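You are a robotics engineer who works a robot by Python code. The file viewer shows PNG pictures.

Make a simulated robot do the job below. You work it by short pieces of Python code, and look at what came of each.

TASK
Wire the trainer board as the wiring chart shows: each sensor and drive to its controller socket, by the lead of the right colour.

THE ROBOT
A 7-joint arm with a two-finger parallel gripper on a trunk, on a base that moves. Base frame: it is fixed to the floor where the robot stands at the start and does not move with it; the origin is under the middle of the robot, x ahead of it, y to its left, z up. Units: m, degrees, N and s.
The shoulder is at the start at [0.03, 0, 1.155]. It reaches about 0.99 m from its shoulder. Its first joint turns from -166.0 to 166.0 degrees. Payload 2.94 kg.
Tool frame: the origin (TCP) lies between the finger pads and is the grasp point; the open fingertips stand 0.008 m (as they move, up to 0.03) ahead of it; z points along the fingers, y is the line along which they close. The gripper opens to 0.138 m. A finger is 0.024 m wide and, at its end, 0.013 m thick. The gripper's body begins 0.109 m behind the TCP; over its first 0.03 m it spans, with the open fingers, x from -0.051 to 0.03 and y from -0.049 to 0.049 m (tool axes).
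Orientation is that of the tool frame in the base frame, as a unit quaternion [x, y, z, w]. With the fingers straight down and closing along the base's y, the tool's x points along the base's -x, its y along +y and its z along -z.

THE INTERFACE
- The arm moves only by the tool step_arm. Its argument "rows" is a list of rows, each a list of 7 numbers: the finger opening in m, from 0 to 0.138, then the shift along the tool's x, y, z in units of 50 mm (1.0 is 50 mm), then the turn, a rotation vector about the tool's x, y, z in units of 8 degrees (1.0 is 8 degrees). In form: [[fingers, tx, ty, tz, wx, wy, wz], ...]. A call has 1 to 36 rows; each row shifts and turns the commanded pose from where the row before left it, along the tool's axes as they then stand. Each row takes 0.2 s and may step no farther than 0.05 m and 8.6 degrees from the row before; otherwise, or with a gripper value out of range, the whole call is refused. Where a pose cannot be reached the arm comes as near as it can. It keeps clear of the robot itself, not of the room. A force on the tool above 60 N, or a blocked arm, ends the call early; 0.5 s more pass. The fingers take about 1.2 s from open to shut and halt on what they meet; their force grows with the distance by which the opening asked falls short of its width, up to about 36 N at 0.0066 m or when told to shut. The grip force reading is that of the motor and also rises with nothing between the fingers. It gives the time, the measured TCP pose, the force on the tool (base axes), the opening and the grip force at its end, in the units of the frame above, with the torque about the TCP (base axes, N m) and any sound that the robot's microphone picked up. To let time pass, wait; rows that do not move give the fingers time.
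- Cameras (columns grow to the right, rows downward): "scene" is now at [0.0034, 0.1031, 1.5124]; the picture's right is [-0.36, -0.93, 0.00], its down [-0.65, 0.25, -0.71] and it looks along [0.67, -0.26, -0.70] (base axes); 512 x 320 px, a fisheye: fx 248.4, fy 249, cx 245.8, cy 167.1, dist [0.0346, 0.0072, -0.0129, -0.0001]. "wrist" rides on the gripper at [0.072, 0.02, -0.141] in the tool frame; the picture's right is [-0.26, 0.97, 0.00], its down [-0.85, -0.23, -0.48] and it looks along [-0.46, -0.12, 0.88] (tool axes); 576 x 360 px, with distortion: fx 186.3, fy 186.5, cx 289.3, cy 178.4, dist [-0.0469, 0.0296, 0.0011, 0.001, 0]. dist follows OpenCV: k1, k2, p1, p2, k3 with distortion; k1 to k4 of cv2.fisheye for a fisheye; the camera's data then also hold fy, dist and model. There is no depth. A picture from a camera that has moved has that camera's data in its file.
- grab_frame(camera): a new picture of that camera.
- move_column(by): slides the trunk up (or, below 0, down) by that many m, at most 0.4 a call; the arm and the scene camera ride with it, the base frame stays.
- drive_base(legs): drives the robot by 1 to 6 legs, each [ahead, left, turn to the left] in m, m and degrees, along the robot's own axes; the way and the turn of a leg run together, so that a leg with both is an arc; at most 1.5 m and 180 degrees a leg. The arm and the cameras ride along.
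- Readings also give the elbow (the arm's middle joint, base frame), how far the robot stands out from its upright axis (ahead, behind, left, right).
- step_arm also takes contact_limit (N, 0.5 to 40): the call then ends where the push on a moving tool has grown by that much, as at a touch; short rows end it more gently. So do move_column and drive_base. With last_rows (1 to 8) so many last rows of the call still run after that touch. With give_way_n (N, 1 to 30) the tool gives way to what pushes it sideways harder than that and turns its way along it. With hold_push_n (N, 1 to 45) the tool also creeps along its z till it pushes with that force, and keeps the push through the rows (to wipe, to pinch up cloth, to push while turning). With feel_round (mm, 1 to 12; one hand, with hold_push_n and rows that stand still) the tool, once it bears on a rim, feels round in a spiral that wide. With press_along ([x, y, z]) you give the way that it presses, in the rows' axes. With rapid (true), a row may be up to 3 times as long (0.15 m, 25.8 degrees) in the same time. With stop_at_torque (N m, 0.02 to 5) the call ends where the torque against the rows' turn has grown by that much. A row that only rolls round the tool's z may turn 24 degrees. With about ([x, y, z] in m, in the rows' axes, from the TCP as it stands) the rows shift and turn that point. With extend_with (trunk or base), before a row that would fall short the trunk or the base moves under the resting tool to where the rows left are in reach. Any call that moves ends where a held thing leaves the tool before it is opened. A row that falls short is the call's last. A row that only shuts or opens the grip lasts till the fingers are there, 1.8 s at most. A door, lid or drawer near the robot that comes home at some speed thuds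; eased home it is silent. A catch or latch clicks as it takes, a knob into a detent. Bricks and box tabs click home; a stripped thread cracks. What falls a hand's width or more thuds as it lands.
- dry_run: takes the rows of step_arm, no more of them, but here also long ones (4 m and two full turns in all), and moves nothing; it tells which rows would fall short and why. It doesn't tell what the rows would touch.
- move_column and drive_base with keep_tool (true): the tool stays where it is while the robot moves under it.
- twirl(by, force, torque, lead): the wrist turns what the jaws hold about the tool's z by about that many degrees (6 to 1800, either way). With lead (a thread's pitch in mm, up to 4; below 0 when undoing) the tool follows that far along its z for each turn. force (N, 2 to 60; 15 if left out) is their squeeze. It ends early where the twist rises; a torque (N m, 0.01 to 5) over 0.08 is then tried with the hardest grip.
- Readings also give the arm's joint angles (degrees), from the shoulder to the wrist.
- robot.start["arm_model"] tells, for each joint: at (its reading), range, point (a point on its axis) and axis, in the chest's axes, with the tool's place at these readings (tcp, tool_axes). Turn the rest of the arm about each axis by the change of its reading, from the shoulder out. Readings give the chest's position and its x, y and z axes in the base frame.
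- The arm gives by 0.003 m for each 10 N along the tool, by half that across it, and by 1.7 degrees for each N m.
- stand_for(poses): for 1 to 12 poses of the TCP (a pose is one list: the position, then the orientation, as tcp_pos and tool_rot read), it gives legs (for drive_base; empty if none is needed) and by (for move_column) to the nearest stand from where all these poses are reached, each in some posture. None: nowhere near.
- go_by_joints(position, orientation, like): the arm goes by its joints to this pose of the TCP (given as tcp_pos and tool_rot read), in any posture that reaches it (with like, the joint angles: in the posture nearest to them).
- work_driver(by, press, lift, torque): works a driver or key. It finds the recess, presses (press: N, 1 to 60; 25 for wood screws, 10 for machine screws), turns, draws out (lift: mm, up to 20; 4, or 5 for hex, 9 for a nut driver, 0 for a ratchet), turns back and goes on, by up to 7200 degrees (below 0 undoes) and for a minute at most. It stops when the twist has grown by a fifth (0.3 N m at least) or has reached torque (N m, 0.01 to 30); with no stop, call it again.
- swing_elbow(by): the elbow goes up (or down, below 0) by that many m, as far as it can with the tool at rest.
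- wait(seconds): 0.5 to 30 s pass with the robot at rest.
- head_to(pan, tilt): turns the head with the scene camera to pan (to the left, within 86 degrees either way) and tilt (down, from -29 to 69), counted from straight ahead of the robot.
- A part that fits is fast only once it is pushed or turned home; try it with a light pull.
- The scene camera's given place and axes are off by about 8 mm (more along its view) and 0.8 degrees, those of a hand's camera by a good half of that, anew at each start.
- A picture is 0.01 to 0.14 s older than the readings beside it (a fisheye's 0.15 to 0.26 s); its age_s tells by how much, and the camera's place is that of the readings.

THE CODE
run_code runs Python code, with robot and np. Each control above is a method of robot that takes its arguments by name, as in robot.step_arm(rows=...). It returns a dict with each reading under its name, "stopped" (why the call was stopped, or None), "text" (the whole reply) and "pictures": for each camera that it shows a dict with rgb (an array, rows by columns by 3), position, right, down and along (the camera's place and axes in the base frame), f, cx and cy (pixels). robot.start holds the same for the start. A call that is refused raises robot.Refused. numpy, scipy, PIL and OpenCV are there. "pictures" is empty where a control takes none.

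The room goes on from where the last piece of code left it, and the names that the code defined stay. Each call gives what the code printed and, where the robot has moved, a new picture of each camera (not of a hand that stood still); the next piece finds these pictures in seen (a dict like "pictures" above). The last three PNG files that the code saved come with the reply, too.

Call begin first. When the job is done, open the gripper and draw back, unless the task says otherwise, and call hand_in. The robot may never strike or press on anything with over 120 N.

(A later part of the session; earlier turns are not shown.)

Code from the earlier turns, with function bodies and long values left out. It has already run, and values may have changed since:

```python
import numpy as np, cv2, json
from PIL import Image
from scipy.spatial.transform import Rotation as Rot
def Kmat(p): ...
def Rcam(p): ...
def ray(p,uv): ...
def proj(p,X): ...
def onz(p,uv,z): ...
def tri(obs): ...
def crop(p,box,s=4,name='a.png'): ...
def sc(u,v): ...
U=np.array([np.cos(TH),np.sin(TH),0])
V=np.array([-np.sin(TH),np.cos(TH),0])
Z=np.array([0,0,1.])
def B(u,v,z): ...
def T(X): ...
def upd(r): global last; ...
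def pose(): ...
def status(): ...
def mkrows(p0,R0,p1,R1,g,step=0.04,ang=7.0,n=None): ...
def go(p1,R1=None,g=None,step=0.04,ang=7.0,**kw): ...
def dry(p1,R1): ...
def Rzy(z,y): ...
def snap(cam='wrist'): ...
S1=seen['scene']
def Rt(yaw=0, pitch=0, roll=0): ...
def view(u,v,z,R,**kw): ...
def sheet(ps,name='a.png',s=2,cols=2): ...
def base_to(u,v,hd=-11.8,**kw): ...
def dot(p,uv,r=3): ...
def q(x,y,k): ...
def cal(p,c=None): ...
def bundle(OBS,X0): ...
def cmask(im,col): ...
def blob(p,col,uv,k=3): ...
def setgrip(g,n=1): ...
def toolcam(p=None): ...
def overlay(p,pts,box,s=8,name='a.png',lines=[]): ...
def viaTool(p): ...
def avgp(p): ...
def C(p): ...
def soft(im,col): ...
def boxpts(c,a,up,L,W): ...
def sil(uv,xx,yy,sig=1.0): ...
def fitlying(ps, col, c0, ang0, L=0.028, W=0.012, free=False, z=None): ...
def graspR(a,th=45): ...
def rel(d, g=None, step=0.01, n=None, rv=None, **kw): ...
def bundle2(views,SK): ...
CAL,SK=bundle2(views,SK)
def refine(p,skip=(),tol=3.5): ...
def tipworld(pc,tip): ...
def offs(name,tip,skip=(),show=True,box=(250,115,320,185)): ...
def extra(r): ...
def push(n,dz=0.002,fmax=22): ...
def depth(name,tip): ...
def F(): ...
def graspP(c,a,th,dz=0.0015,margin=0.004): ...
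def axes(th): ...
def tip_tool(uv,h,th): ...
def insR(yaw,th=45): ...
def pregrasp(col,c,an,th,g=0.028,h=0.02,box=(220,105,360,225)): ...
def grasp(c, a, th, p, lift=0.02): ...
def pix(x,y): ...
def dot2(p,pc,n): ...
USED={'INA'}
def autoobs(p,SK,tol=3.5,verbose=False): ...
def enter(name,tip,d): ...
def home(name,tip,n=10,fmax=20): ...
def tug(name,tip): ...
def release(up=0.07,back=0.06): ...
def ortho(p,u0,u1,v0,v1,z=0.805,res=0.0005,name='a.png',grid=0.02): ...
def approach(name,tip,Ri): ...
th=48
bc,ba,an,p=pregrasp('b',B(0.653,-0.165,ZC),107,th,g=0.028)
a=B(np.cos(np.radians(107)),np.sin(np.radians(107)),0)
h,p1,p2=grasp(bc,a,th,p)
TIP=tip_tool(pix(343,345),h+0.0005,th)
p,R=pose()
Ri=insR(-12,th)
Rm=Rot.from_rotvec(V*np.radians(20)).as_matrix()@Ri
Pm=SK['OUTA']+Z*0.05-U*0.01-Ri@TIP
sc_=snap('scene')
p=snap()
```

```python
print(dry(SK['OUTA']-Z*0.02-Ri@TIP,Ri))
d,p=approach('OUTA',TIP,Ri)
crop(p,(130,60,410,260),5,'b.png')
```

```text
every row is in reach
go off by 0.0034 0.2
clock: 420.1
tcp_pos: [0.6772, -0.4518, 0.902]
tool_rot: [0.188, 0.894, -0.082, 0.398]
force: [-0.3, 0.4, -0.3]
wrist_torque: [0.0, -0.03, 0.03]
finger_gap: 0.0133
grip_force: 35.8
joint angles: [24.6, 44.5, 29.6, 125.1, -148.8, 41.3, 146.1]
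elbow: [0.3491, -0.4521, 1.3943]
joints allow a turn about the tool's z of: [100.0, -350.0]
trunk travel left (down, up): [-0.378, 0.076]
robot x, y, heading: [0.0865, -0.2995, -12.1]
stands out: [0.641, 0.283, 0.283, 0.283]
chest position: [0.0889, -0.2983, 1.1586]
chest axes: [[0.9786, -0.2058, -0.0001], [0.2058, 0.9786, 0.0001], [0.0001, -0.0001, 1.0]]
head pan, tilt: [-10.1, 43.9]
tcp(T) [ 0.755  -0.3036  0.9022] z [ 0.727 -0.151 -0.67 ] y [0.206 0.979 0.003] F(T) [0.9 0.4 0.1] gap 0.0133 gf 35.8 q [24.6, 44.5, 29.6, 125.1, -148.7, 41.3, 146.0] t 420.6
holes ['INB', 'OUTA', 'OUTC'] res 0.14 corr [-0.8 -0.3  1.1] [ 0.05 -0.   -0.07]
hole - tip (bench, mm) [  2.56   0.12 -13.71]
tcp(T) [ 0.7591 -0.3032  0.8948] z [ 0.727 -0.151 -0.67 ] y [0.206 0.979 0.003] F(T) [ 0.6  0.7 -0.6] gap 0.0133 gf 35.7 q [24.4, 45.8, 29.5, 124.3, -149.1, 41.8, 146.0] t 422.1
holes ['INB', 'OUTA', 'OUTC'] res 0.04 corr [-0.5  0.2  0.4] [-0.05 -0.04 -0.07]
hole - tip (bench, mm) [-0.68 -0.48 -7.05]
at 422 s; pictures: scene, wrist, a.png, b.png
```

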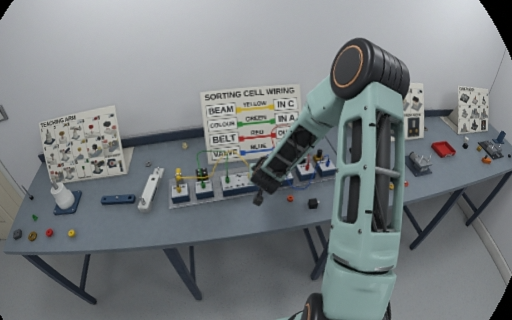

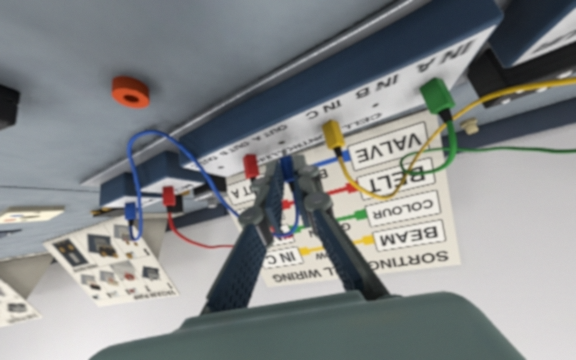

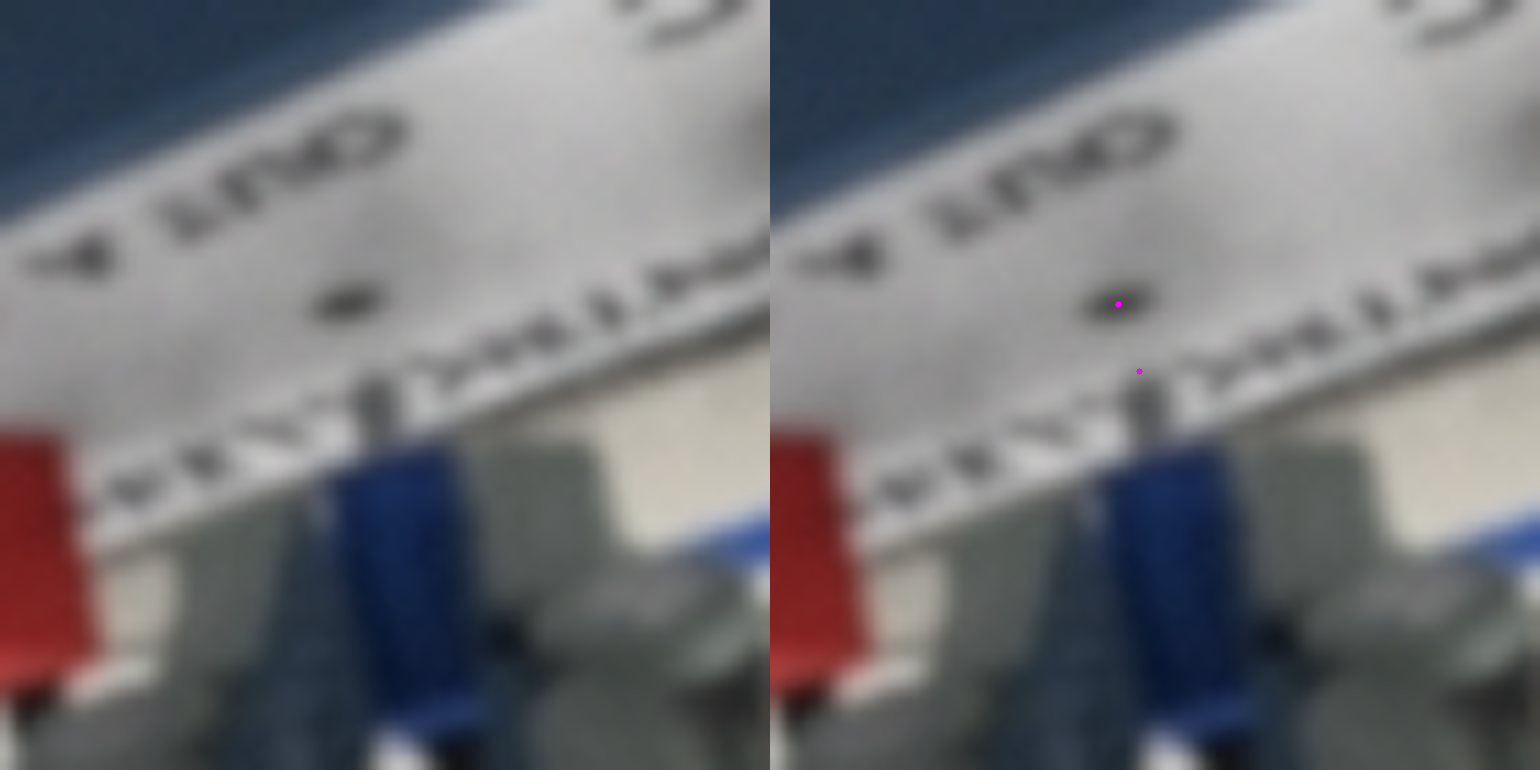

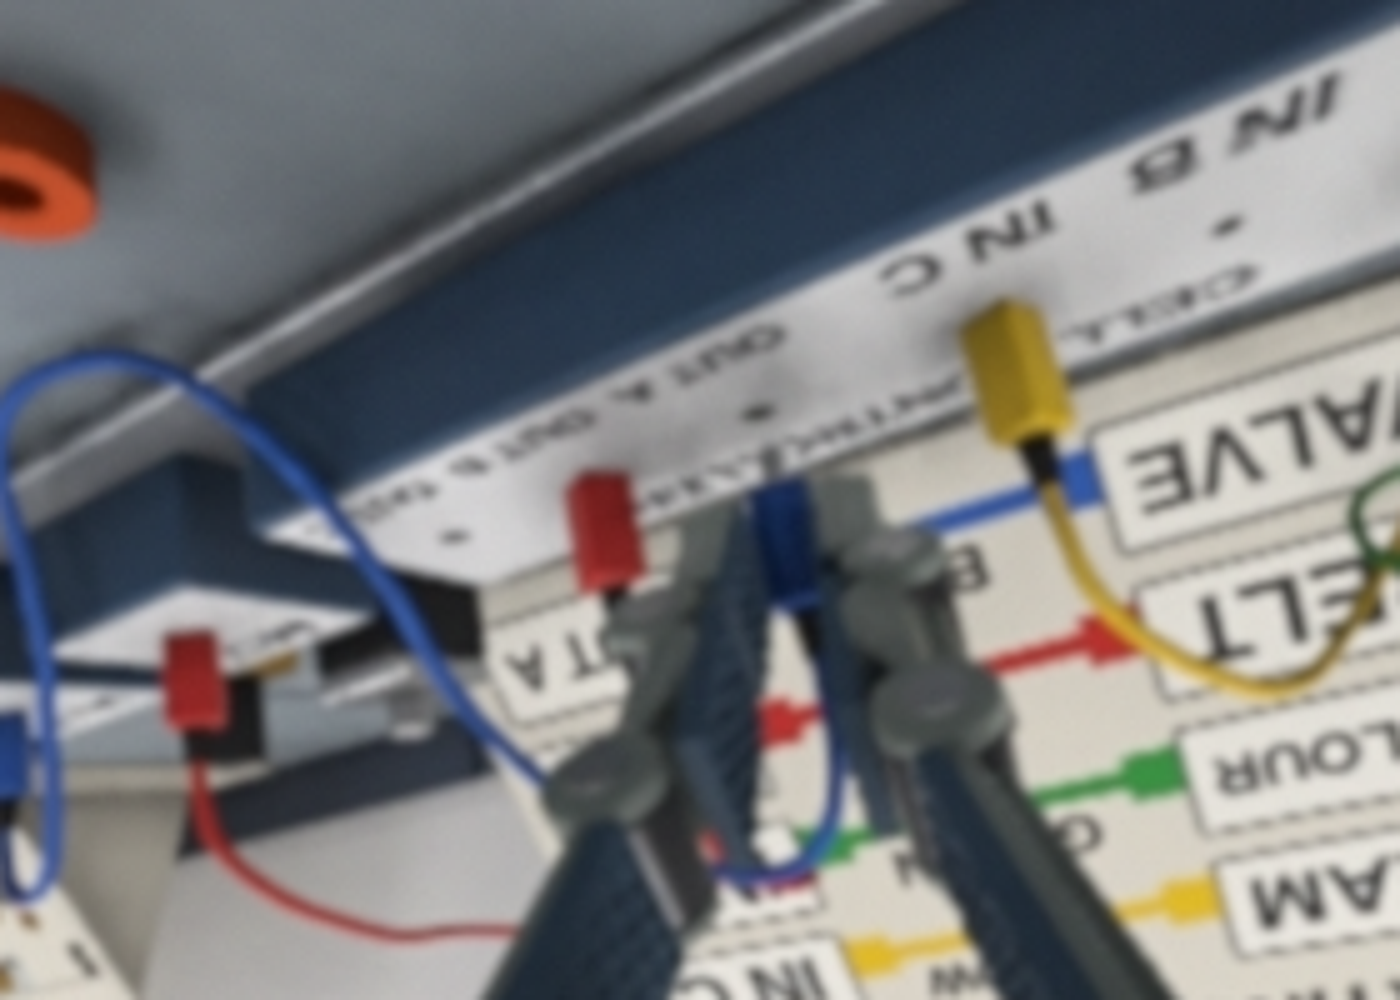

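```python
TIP=TIP+np.array([0,0.0003,0]); d=d-pose()[1]@np.array([0,0.0003,0])
d,p=enter('OUTA',TIP,d)
if d[2]>0.002:
    if home('OUTA',TIP): tug('OUTA',TIP)
    d,p=offs('OUTA',TIP,skip=('OUTA',))
```

```text
STOPPED: stopped in row 8: the force on the tool changed by as much as was asked; the commanded pose now lies on the row's line, as far along as the tool got
[0.9 2.  0.1] ["stopped in row 8: the force on the tool changed by as much as was asked; the commanded pose now lies on the row's line, as far along as the tool got"]
holes ['INB', 'OUTC'] res 0.02 corr [-0.1 -0.3  0.1] [ 0.03  0.01 -0.08]
hole - tip (bench, mm) [-0.19 -0.3   3.65]
0.8841 [-1.   2.7  4.2] []
0.8832 [-0.4  3.   5. ] []
0.8818 [-0.9  1.8 10.1] []
0.88 [-2.1  1.6 11.2] []
0.88 [-2.3  0.3  8.3] ['heard: snap']
0.8786 [-1.8  0.7 10.4] []
0.8785 [-2.4  0.7 13.1] []
holes ['INB', 'OUTC'] res 0.05 corr [-0.5 -0.7  0.9] [ 0.08 -0.04 -0.14]
snap True depth [-0.45 -0.26 10.55]
holes ['INB', 'OUTC'] res 0.05 corr [-0.7 -0.7  0.7] [ 0.06 -0.07 -0.18]
pull [ 0.4  2.6 -2.4] [ 0.06 -0.19 10.34]
holes ['INB', 'OUTC'] res 0.05 corr [-0.6 -0.7  0.6] [ 0.07 -0.07 -0.18]
hole - tip (bench, mm) [ 0.14 -0.28 10.32]
at 437 s; pictures: scene, wrist, a.png
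```

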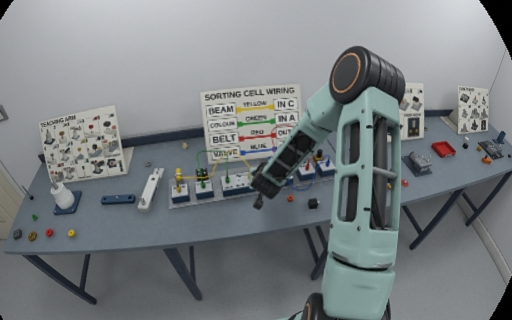

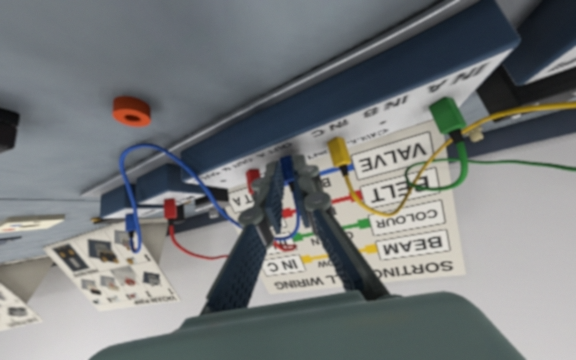

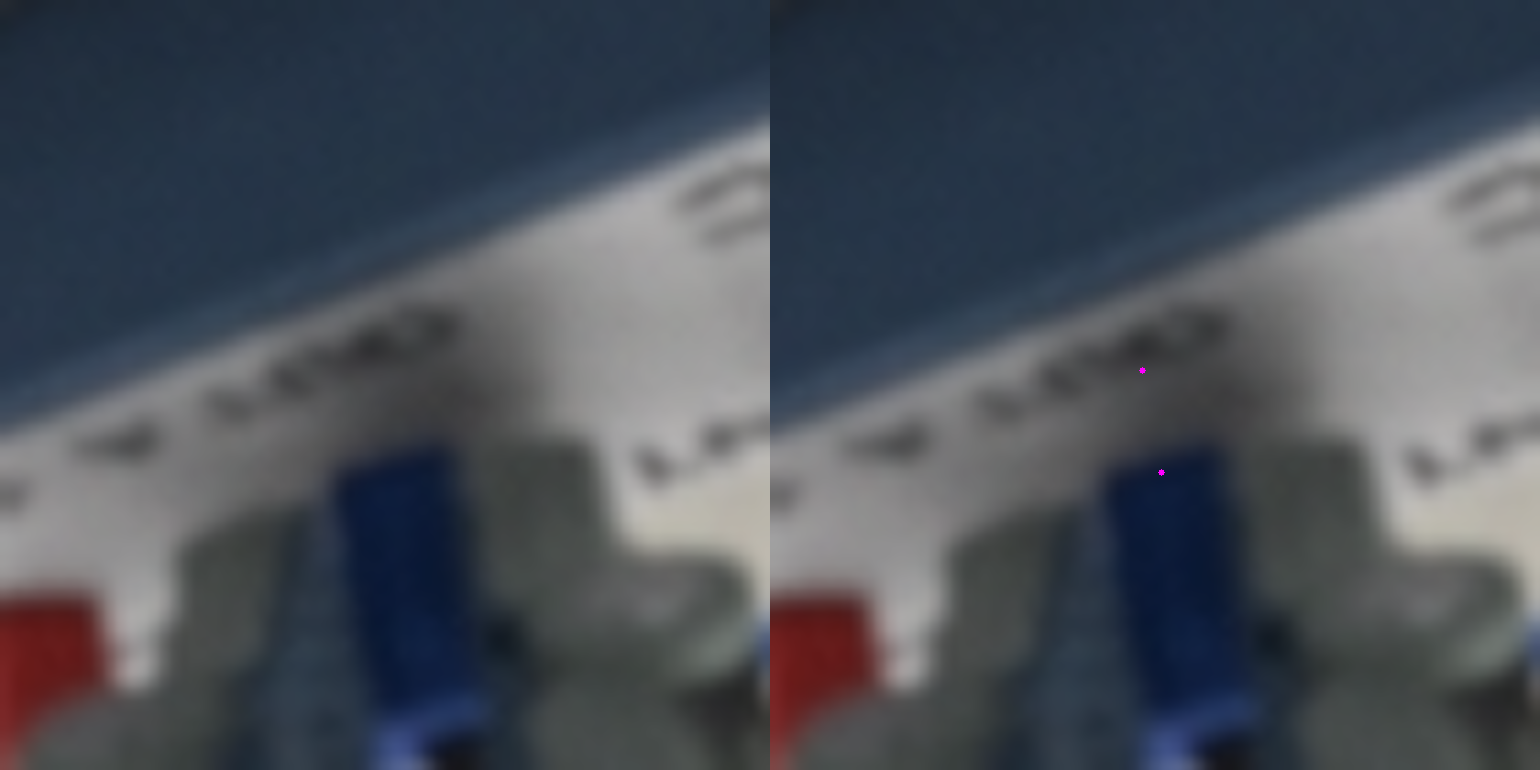

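```python
setgrip(0.022,2);USED.add('OUTA')
hv=B(np.cos(np.radians(-12)),np.sin(np.radians(-12)),0)
r=rel(-hv*0.04+Z*0.02,step=0.005,contact_limit=3);status()
if not r['stopped']:
    r=rel(-hv*0.04+Z*0.035,step=0.01,contact_limit=3);status()
upd(robot.wait(seconds=1));p=snap();crop(p,(100,50,460,260),4,'b.png')
```

```text
tcp(T) [ 0.7194 -0.2962  0.899 ] z [ 0.726 -0.154 -0.671] y [0.208 0.978 0.002] F(T) [ 1.1 -1.1 -0.1] gap 0.0219 gf 0.0 q [26.8, 44.5, 32.7, 131.7, -149.9, 47.5, 147.7] t 440.2
tcp(T) [ 0.6796 -0.2887  0.933 ] z [ 0.726 -0.154 -0.671] y [0.208 0.978 0.002] F(T) [0.3 0.3 0. ] gap 0.0219 gf 0.1 q [28.5, 36.3, 36.3, 139.6, -146.8, 47.3, 149.3] t 442.9
at 444 s; pictures: scene, wrist, b.png
```

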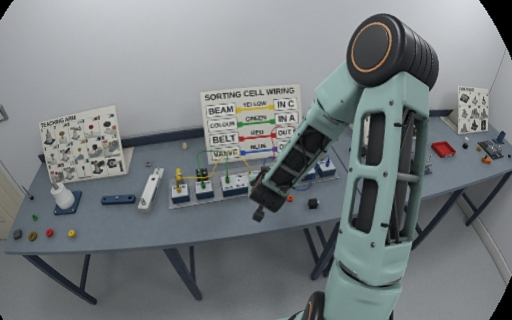

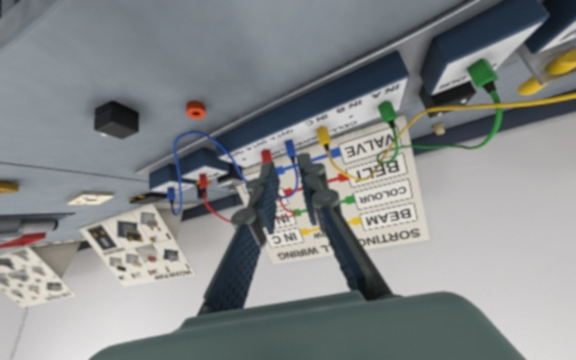

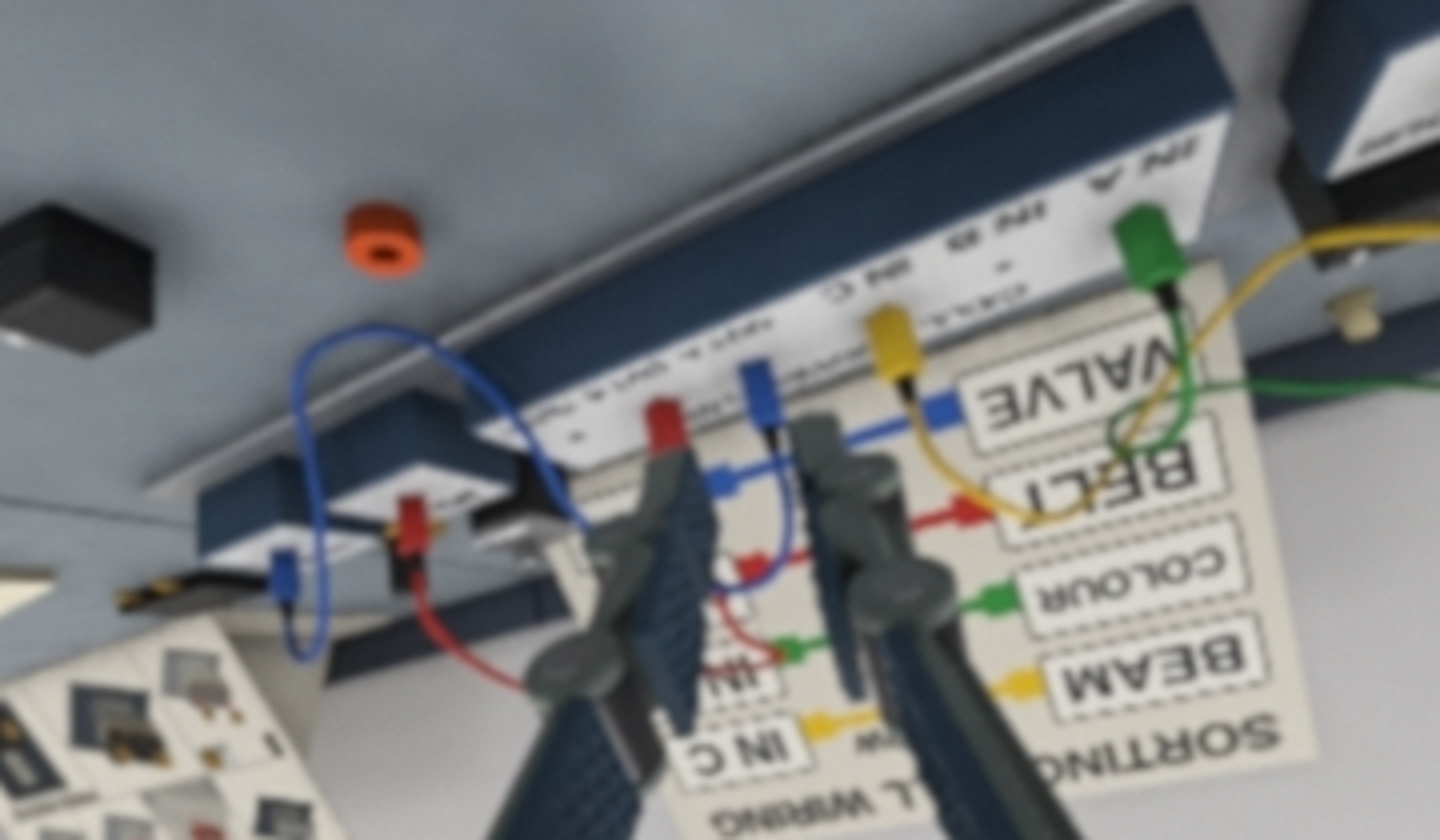

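```python
rel(Z*0.07,step=0.02)
go(B(0.62,-0.29,1.04),Rt(0,10),ang=4);status()
setgrip(0.138)
V1=view(0.64,-0.46,1.0,Rt(15,5))
V2=view(0.64,-0.26,1.0,Rt(15,5))
V3=view(0.64,-0.07,1.0,Rt(15,5))
ims=[np.rot90(v['rgb'][100:300,130:450],2) for v in (V3,V2,V1)]
for i,n in enumerate('abc'): Image.fromarray(ims[i].copy()).resize((1280,800),Image.BICUBIC).save(n+'.png')
```

```text
tcp(T) [ 0.6202 -0.2872  1.0395] z [ 0.18  -0.003 -0.984] y [ 0.001  1.    -0.003] F(T) [-0.1 -1.1  0.8] gap 0.0219 gf 0.2 q [51.8, 18.9, 57.5, 118.6, -24.5, 42.9, 19.6] t 447.8
tcp(T) [ 0.6393 -0.4613  0.9991] z [ 0.082  0.018 -0.996] y [-0.261  0.965 -0.004] F(T) [ 0.5 -0.2  0.2] gap 0.1381 gf 0.0 q [63.1, 36.7, 52.9, 103.5, -33.5, 52.8, -11.8] t 451.3
go off by 0.003 0.3
clock: 453.0
tcp_pos: [0.5741, -0.3845, 1.0028]
tool_rot: [-0.026, 0.999, 0.0, 0.043]
force: [-0.7, -0.5, -0.2]
wrist_torque: [0.0, 0.02, -0.04]
finger_gap: 0.1381
grip_force: 0.1
joint angles: [41.4, 30.1, 53.1, 111.6, -31.4, 48.4, 12.7]
elbow: [0.2599, -0.4467, 1.4588]
joints allow a turn about the tool's z of: [240.0, -210.0]
trunk travel left (down, up): [-0.379, 0.075]
robot x, y, heading: [0.0865, -0.2995, -12.1]
stands out: [0.536, 0.283, 0.283, 0.283]
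chest position: [0.0882, -0.2979, 1.158]
chest axes: [[0.9786, -0.2058, 0.0001], [0.2058, 0.9786, 0.0002], [-0.0001, -0.0002, 1.0]]
head pan, tilt: [-10.1, 43.9]
tcp(T) [ 0.6409 -0.2592  1.0027] z [ 0.084  0.028 -0.996] y [-0.257  0.966  0.006] F(T) [ 0.3 -0.1  0.2] gap 0.1381 gf 0.1 q [41.7, 30.2, 53.3, 111.6, -31.3, 48.3, 12.4] t 453.5
go off by 0.0045 0.3
clock: 454.9
tcp_pos: [0.6122, -0.1979, 0.9958]
tool_rot: [-0.027, 0.999, 0.0, 0.041]
force: [-0.9, 0.1, -0.7]
wrist_torque: [0.0, -0.01, -0.03]
finger_gap: 0.1381
grip_force: 0.1
joint angles: [12.5, 35.7, 49.3, 103.0, -35.7, 52.7, 37.2]
elbow: [0.3359, -0.3737, 1.4368]
joints allow a turn about the tool's z of: [210.0, -230.0]
trunk travel left (down, up): [-0.379, 0.075]
robot x, y, heading: [0.0865, -0.2996, -12.1]
stands out: [0.535, 0.283, 0.295, 0.283]
chest position: [0.0881, -0.298, 1.1584]
chest axes: [[0.9786, -0.2058, 0.0001], [0.2058, 0.9786, 0.0003], [-0.0002, -0.0002, 1.0]]
head pan, tilt: [-10.1, 43.9]
tcp(T) [ 0.6398 -0.0686  0.9958] z [ 0.079  0.023 -0.997] y [-0.257  0.966  0.002] F(T) [-0.2 -0.6  0.3] gap 0.1381 gf 0.0 q [12.8, 35.6, 49.5, 103.2, -35.6, 52.4, 37.0] t 455.4
at 455 s; pictures: scene, wrist, a.png, b.png, c.png
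```

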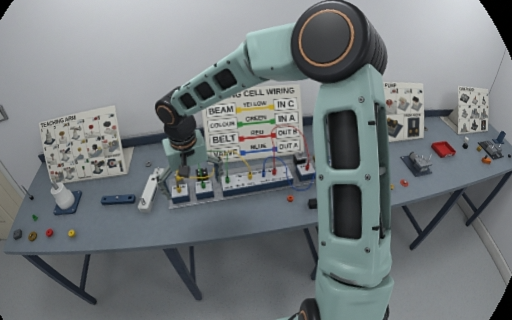

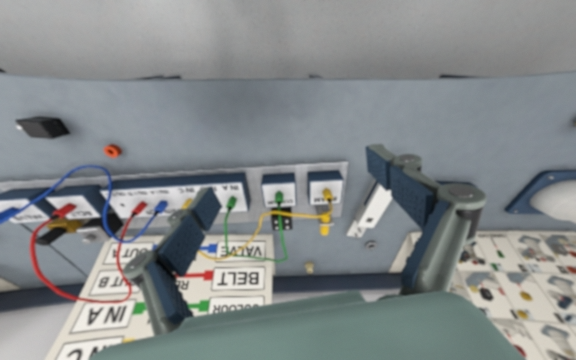

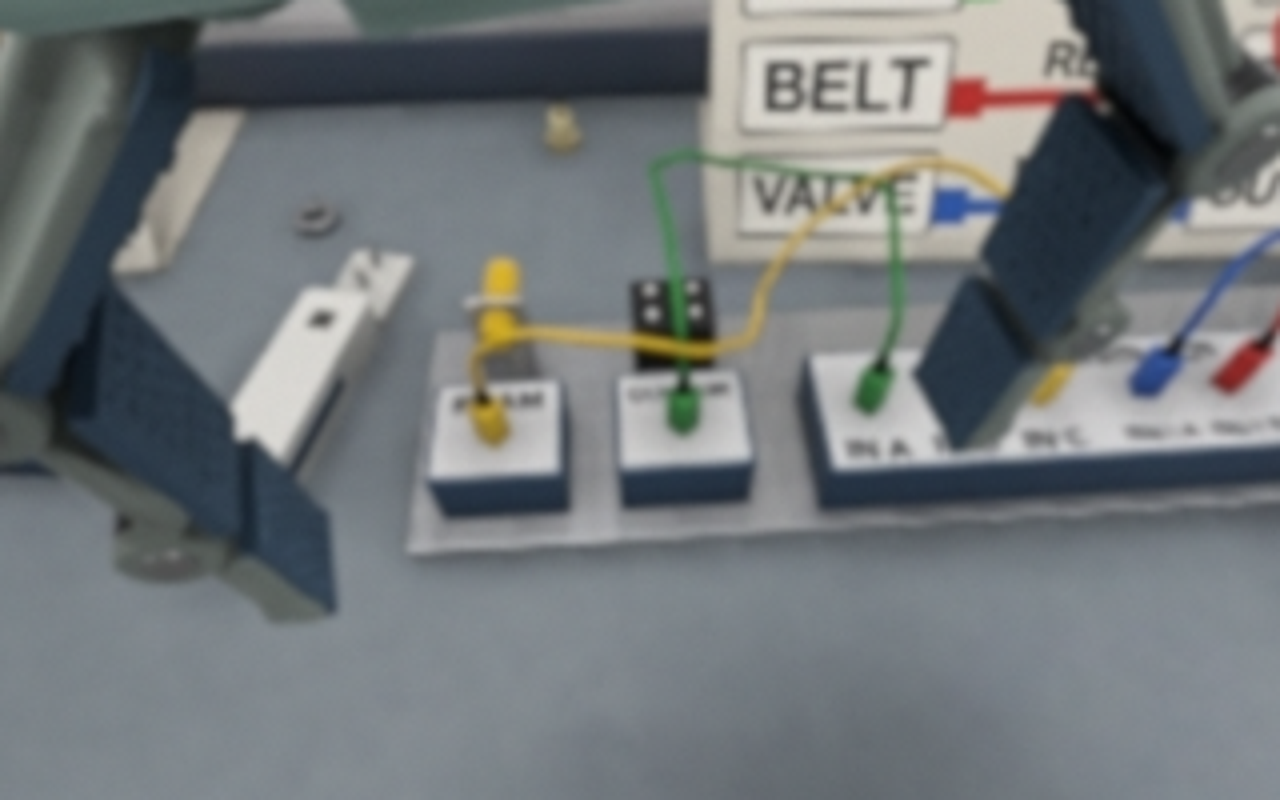

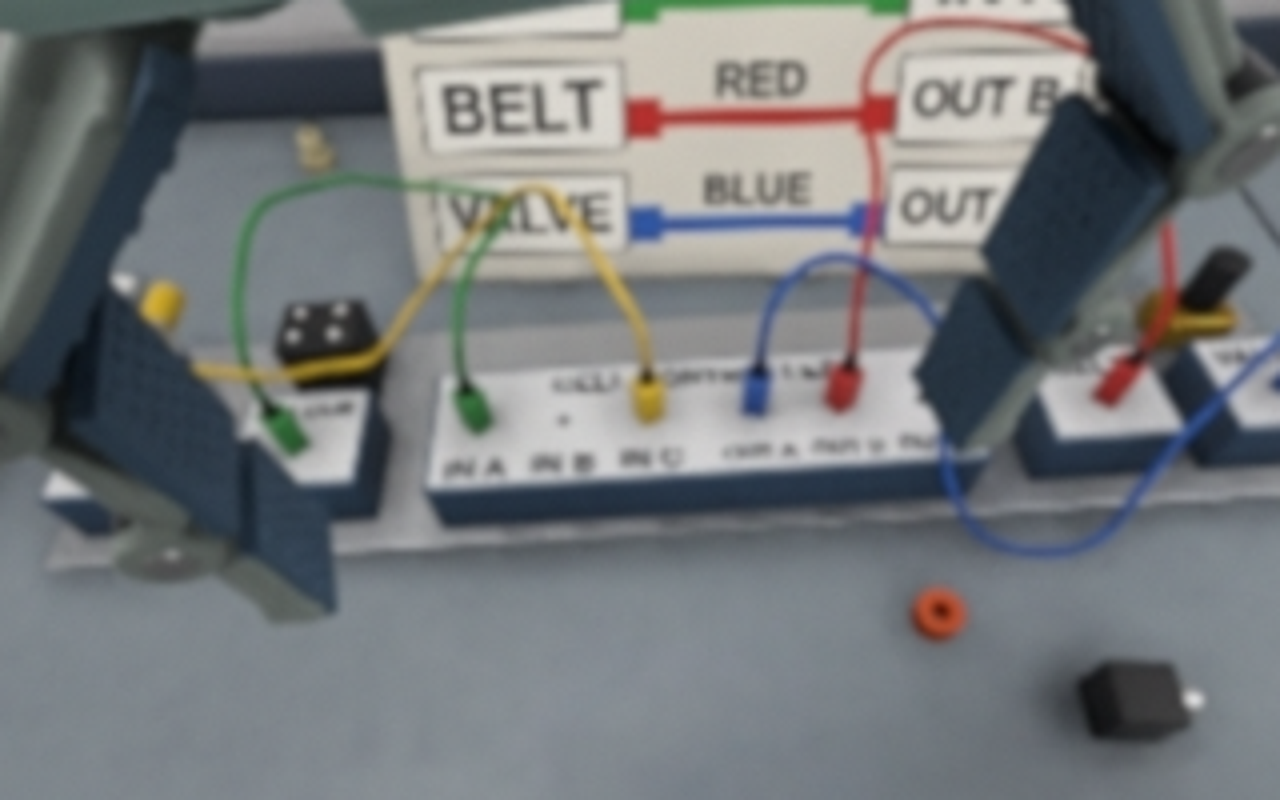

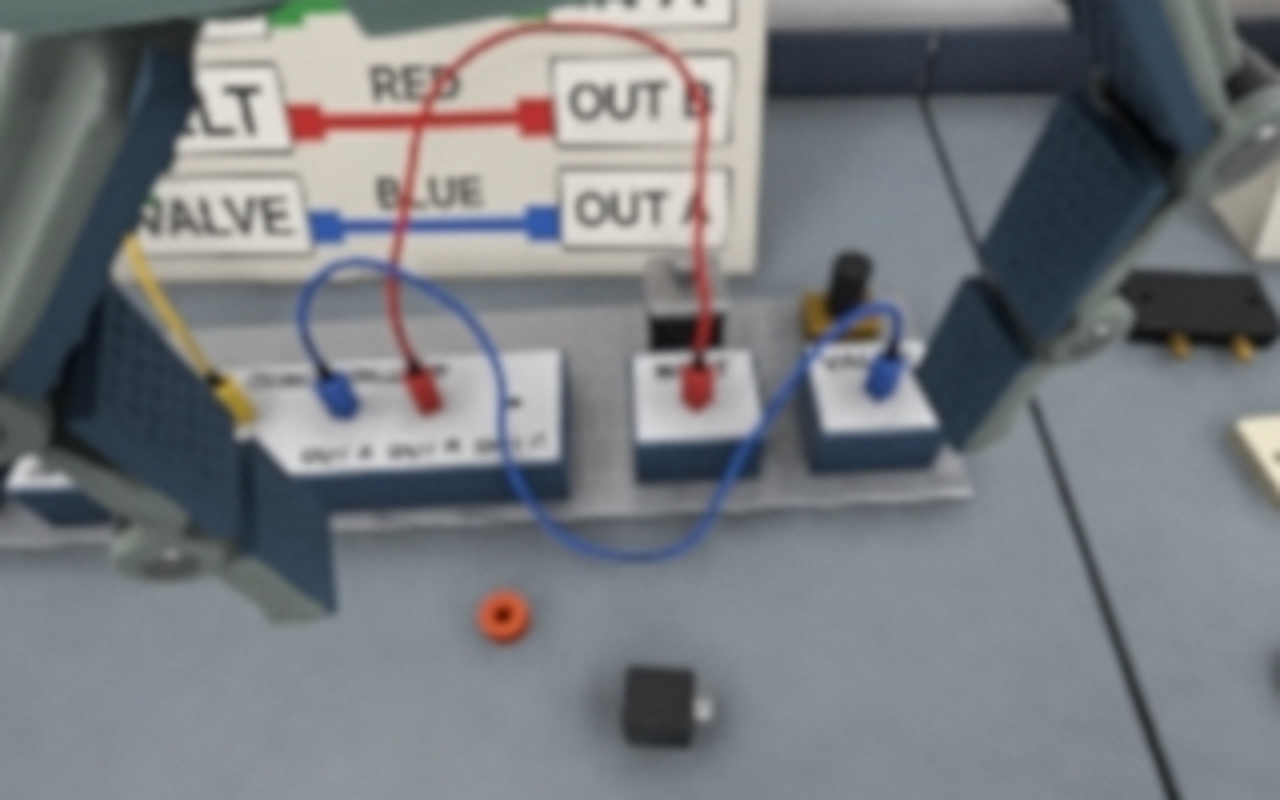

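```python
go(B(0.58,-0.15,1.15),Rt(0,0))
go(B(0.46,-0.56,1.15),Rt(0,0));status()
upd(robot.wait(seconds=3))
SE=snap('scene')
a=ortho(S1,0.55,1.05,-0.75,0.65,z=0.80,res=0.001,name=None,grid=0.1)
b=ortho(SE,0.55,1.05,-0.75,0.65,z=0.80,res=0.001,name=None,grid=0.1)
Image.fromarray(np.vstack([a,b])).save('a.png')
crop(SE,(140,75,370,225),6,'b.png')
```

```text
go off by 0.0043 0.3
clock: 459.4
tcp_pos: [0.3339, -0.6434, 1.1537]
tool_rot: [0.101, 0.995, -0.001, -0.002]
force: [0.2, 0.1, -0.7]
wrist_torque: [-0.02, 0.02, -0.02]
finger_gap: 0.1381
grip_force: 0.1
joint angles: [68.7, 5.0, 24.7, 105.9, -2.5, 69.7, -43.5]
elbow: [0.1395, -0.363, 1.516]
joints allow a turn about the tool's z of: [210.0, -130.0]
trunk travel left (down, up): [-0.379, 0.075]
robot x, y, heading: [0.0865, -0.2995, -12.1]
stands out: [0.363, 0.283, 0.283, 0.38]
chest position: [0.0884, -0.2976, 1.1584]
chest axes: [[0.9786, -0.2058, -0.0001], [0.2058, 0.9786, -0.0002], [0.0001, 0.0002, 1.0]]
head pan, tilt: [-10.1, 43.9]
tcp(T) [ 0.4584 -0.5615  1.1537] z [-0.004 -0.002 -1.   ] y [-0.004  1.    -0.002] F(T) [ 0.2  0.1 -0.7] gap 0.1381 gf 0.1 q [68.7, 5.0, 24.7, 105.9, -2.5, 69.7, -43.5] t 459.4
at 462 s; pictures: scene, wrist, a.png, b.png
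```

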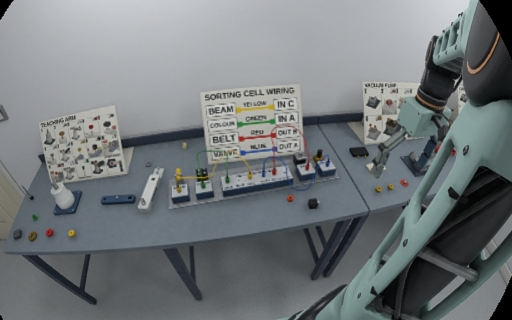

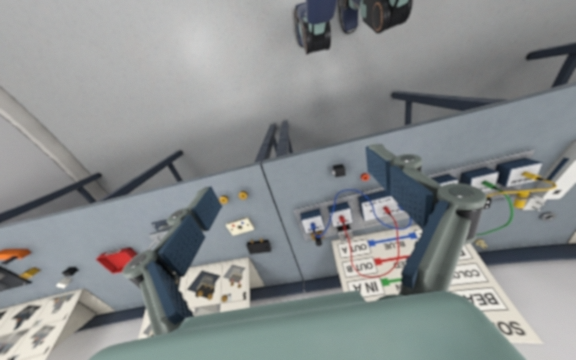

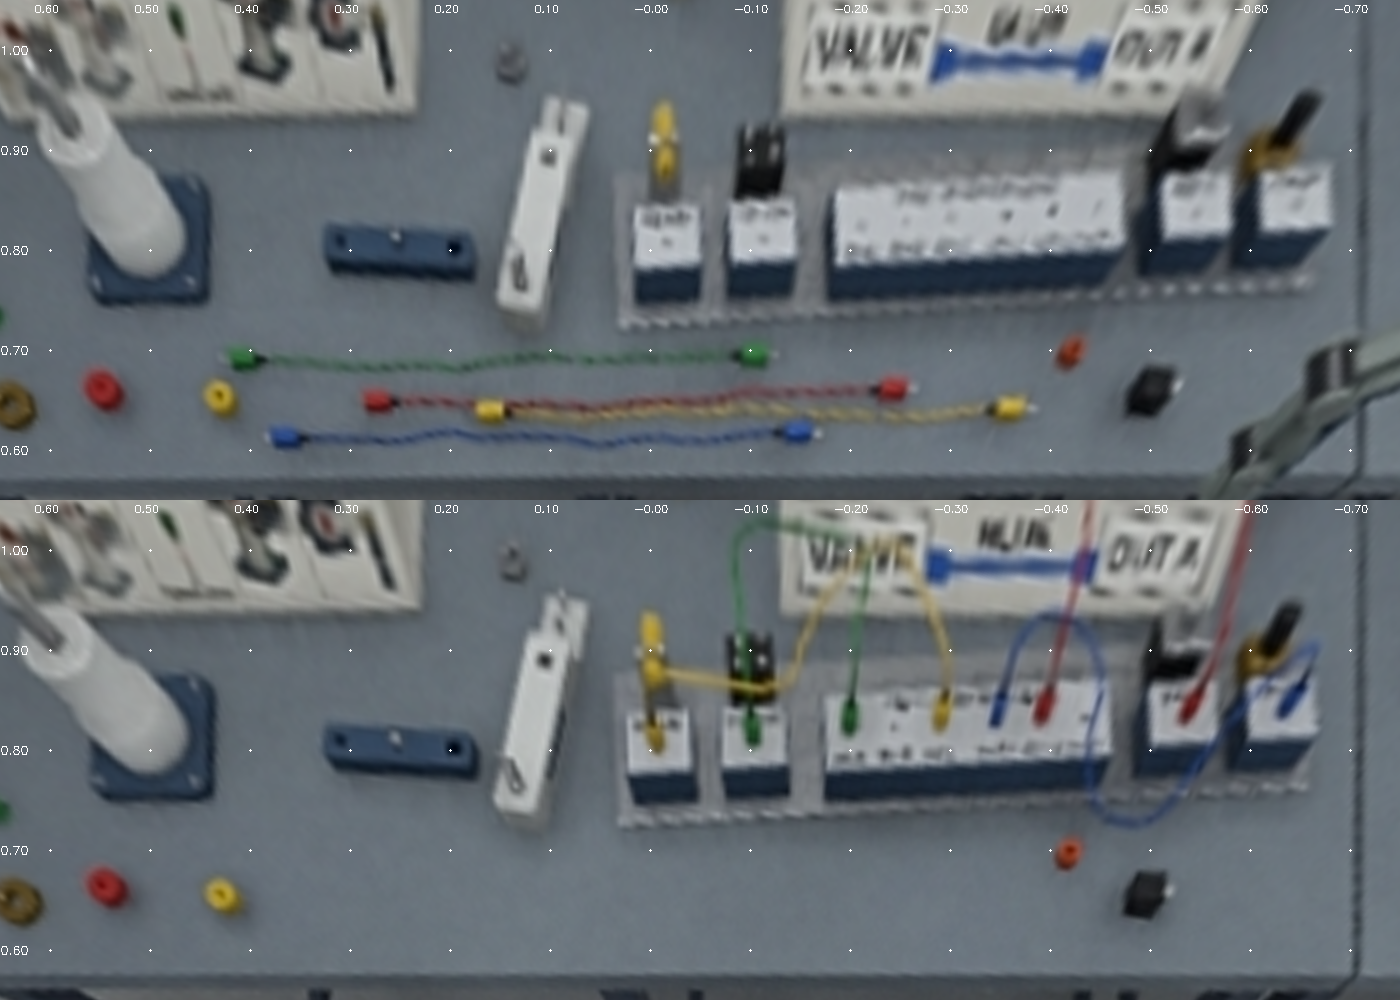

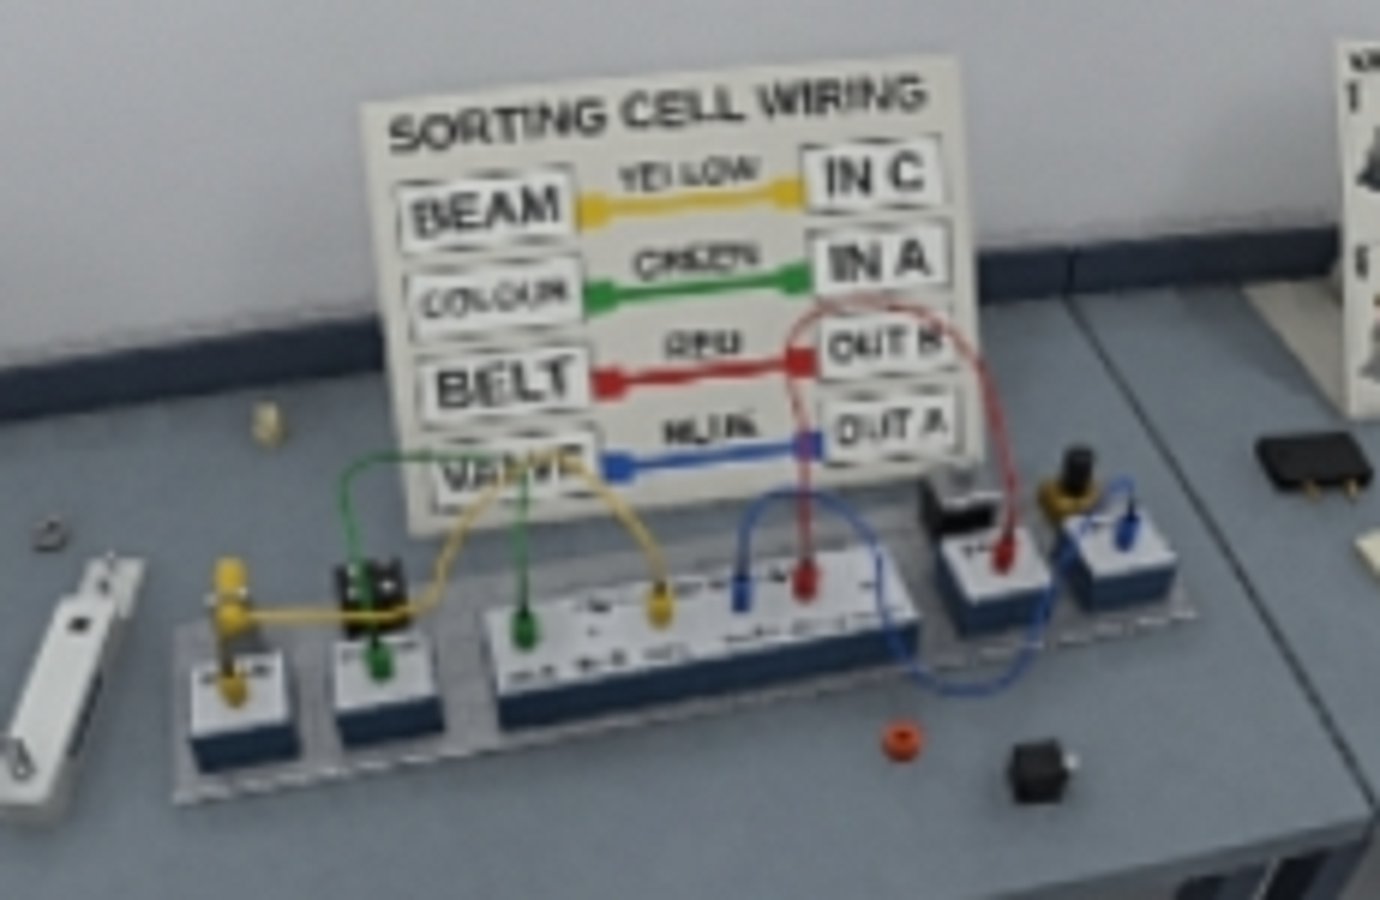

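Request:
hand_in()

```text
Handed in.
```

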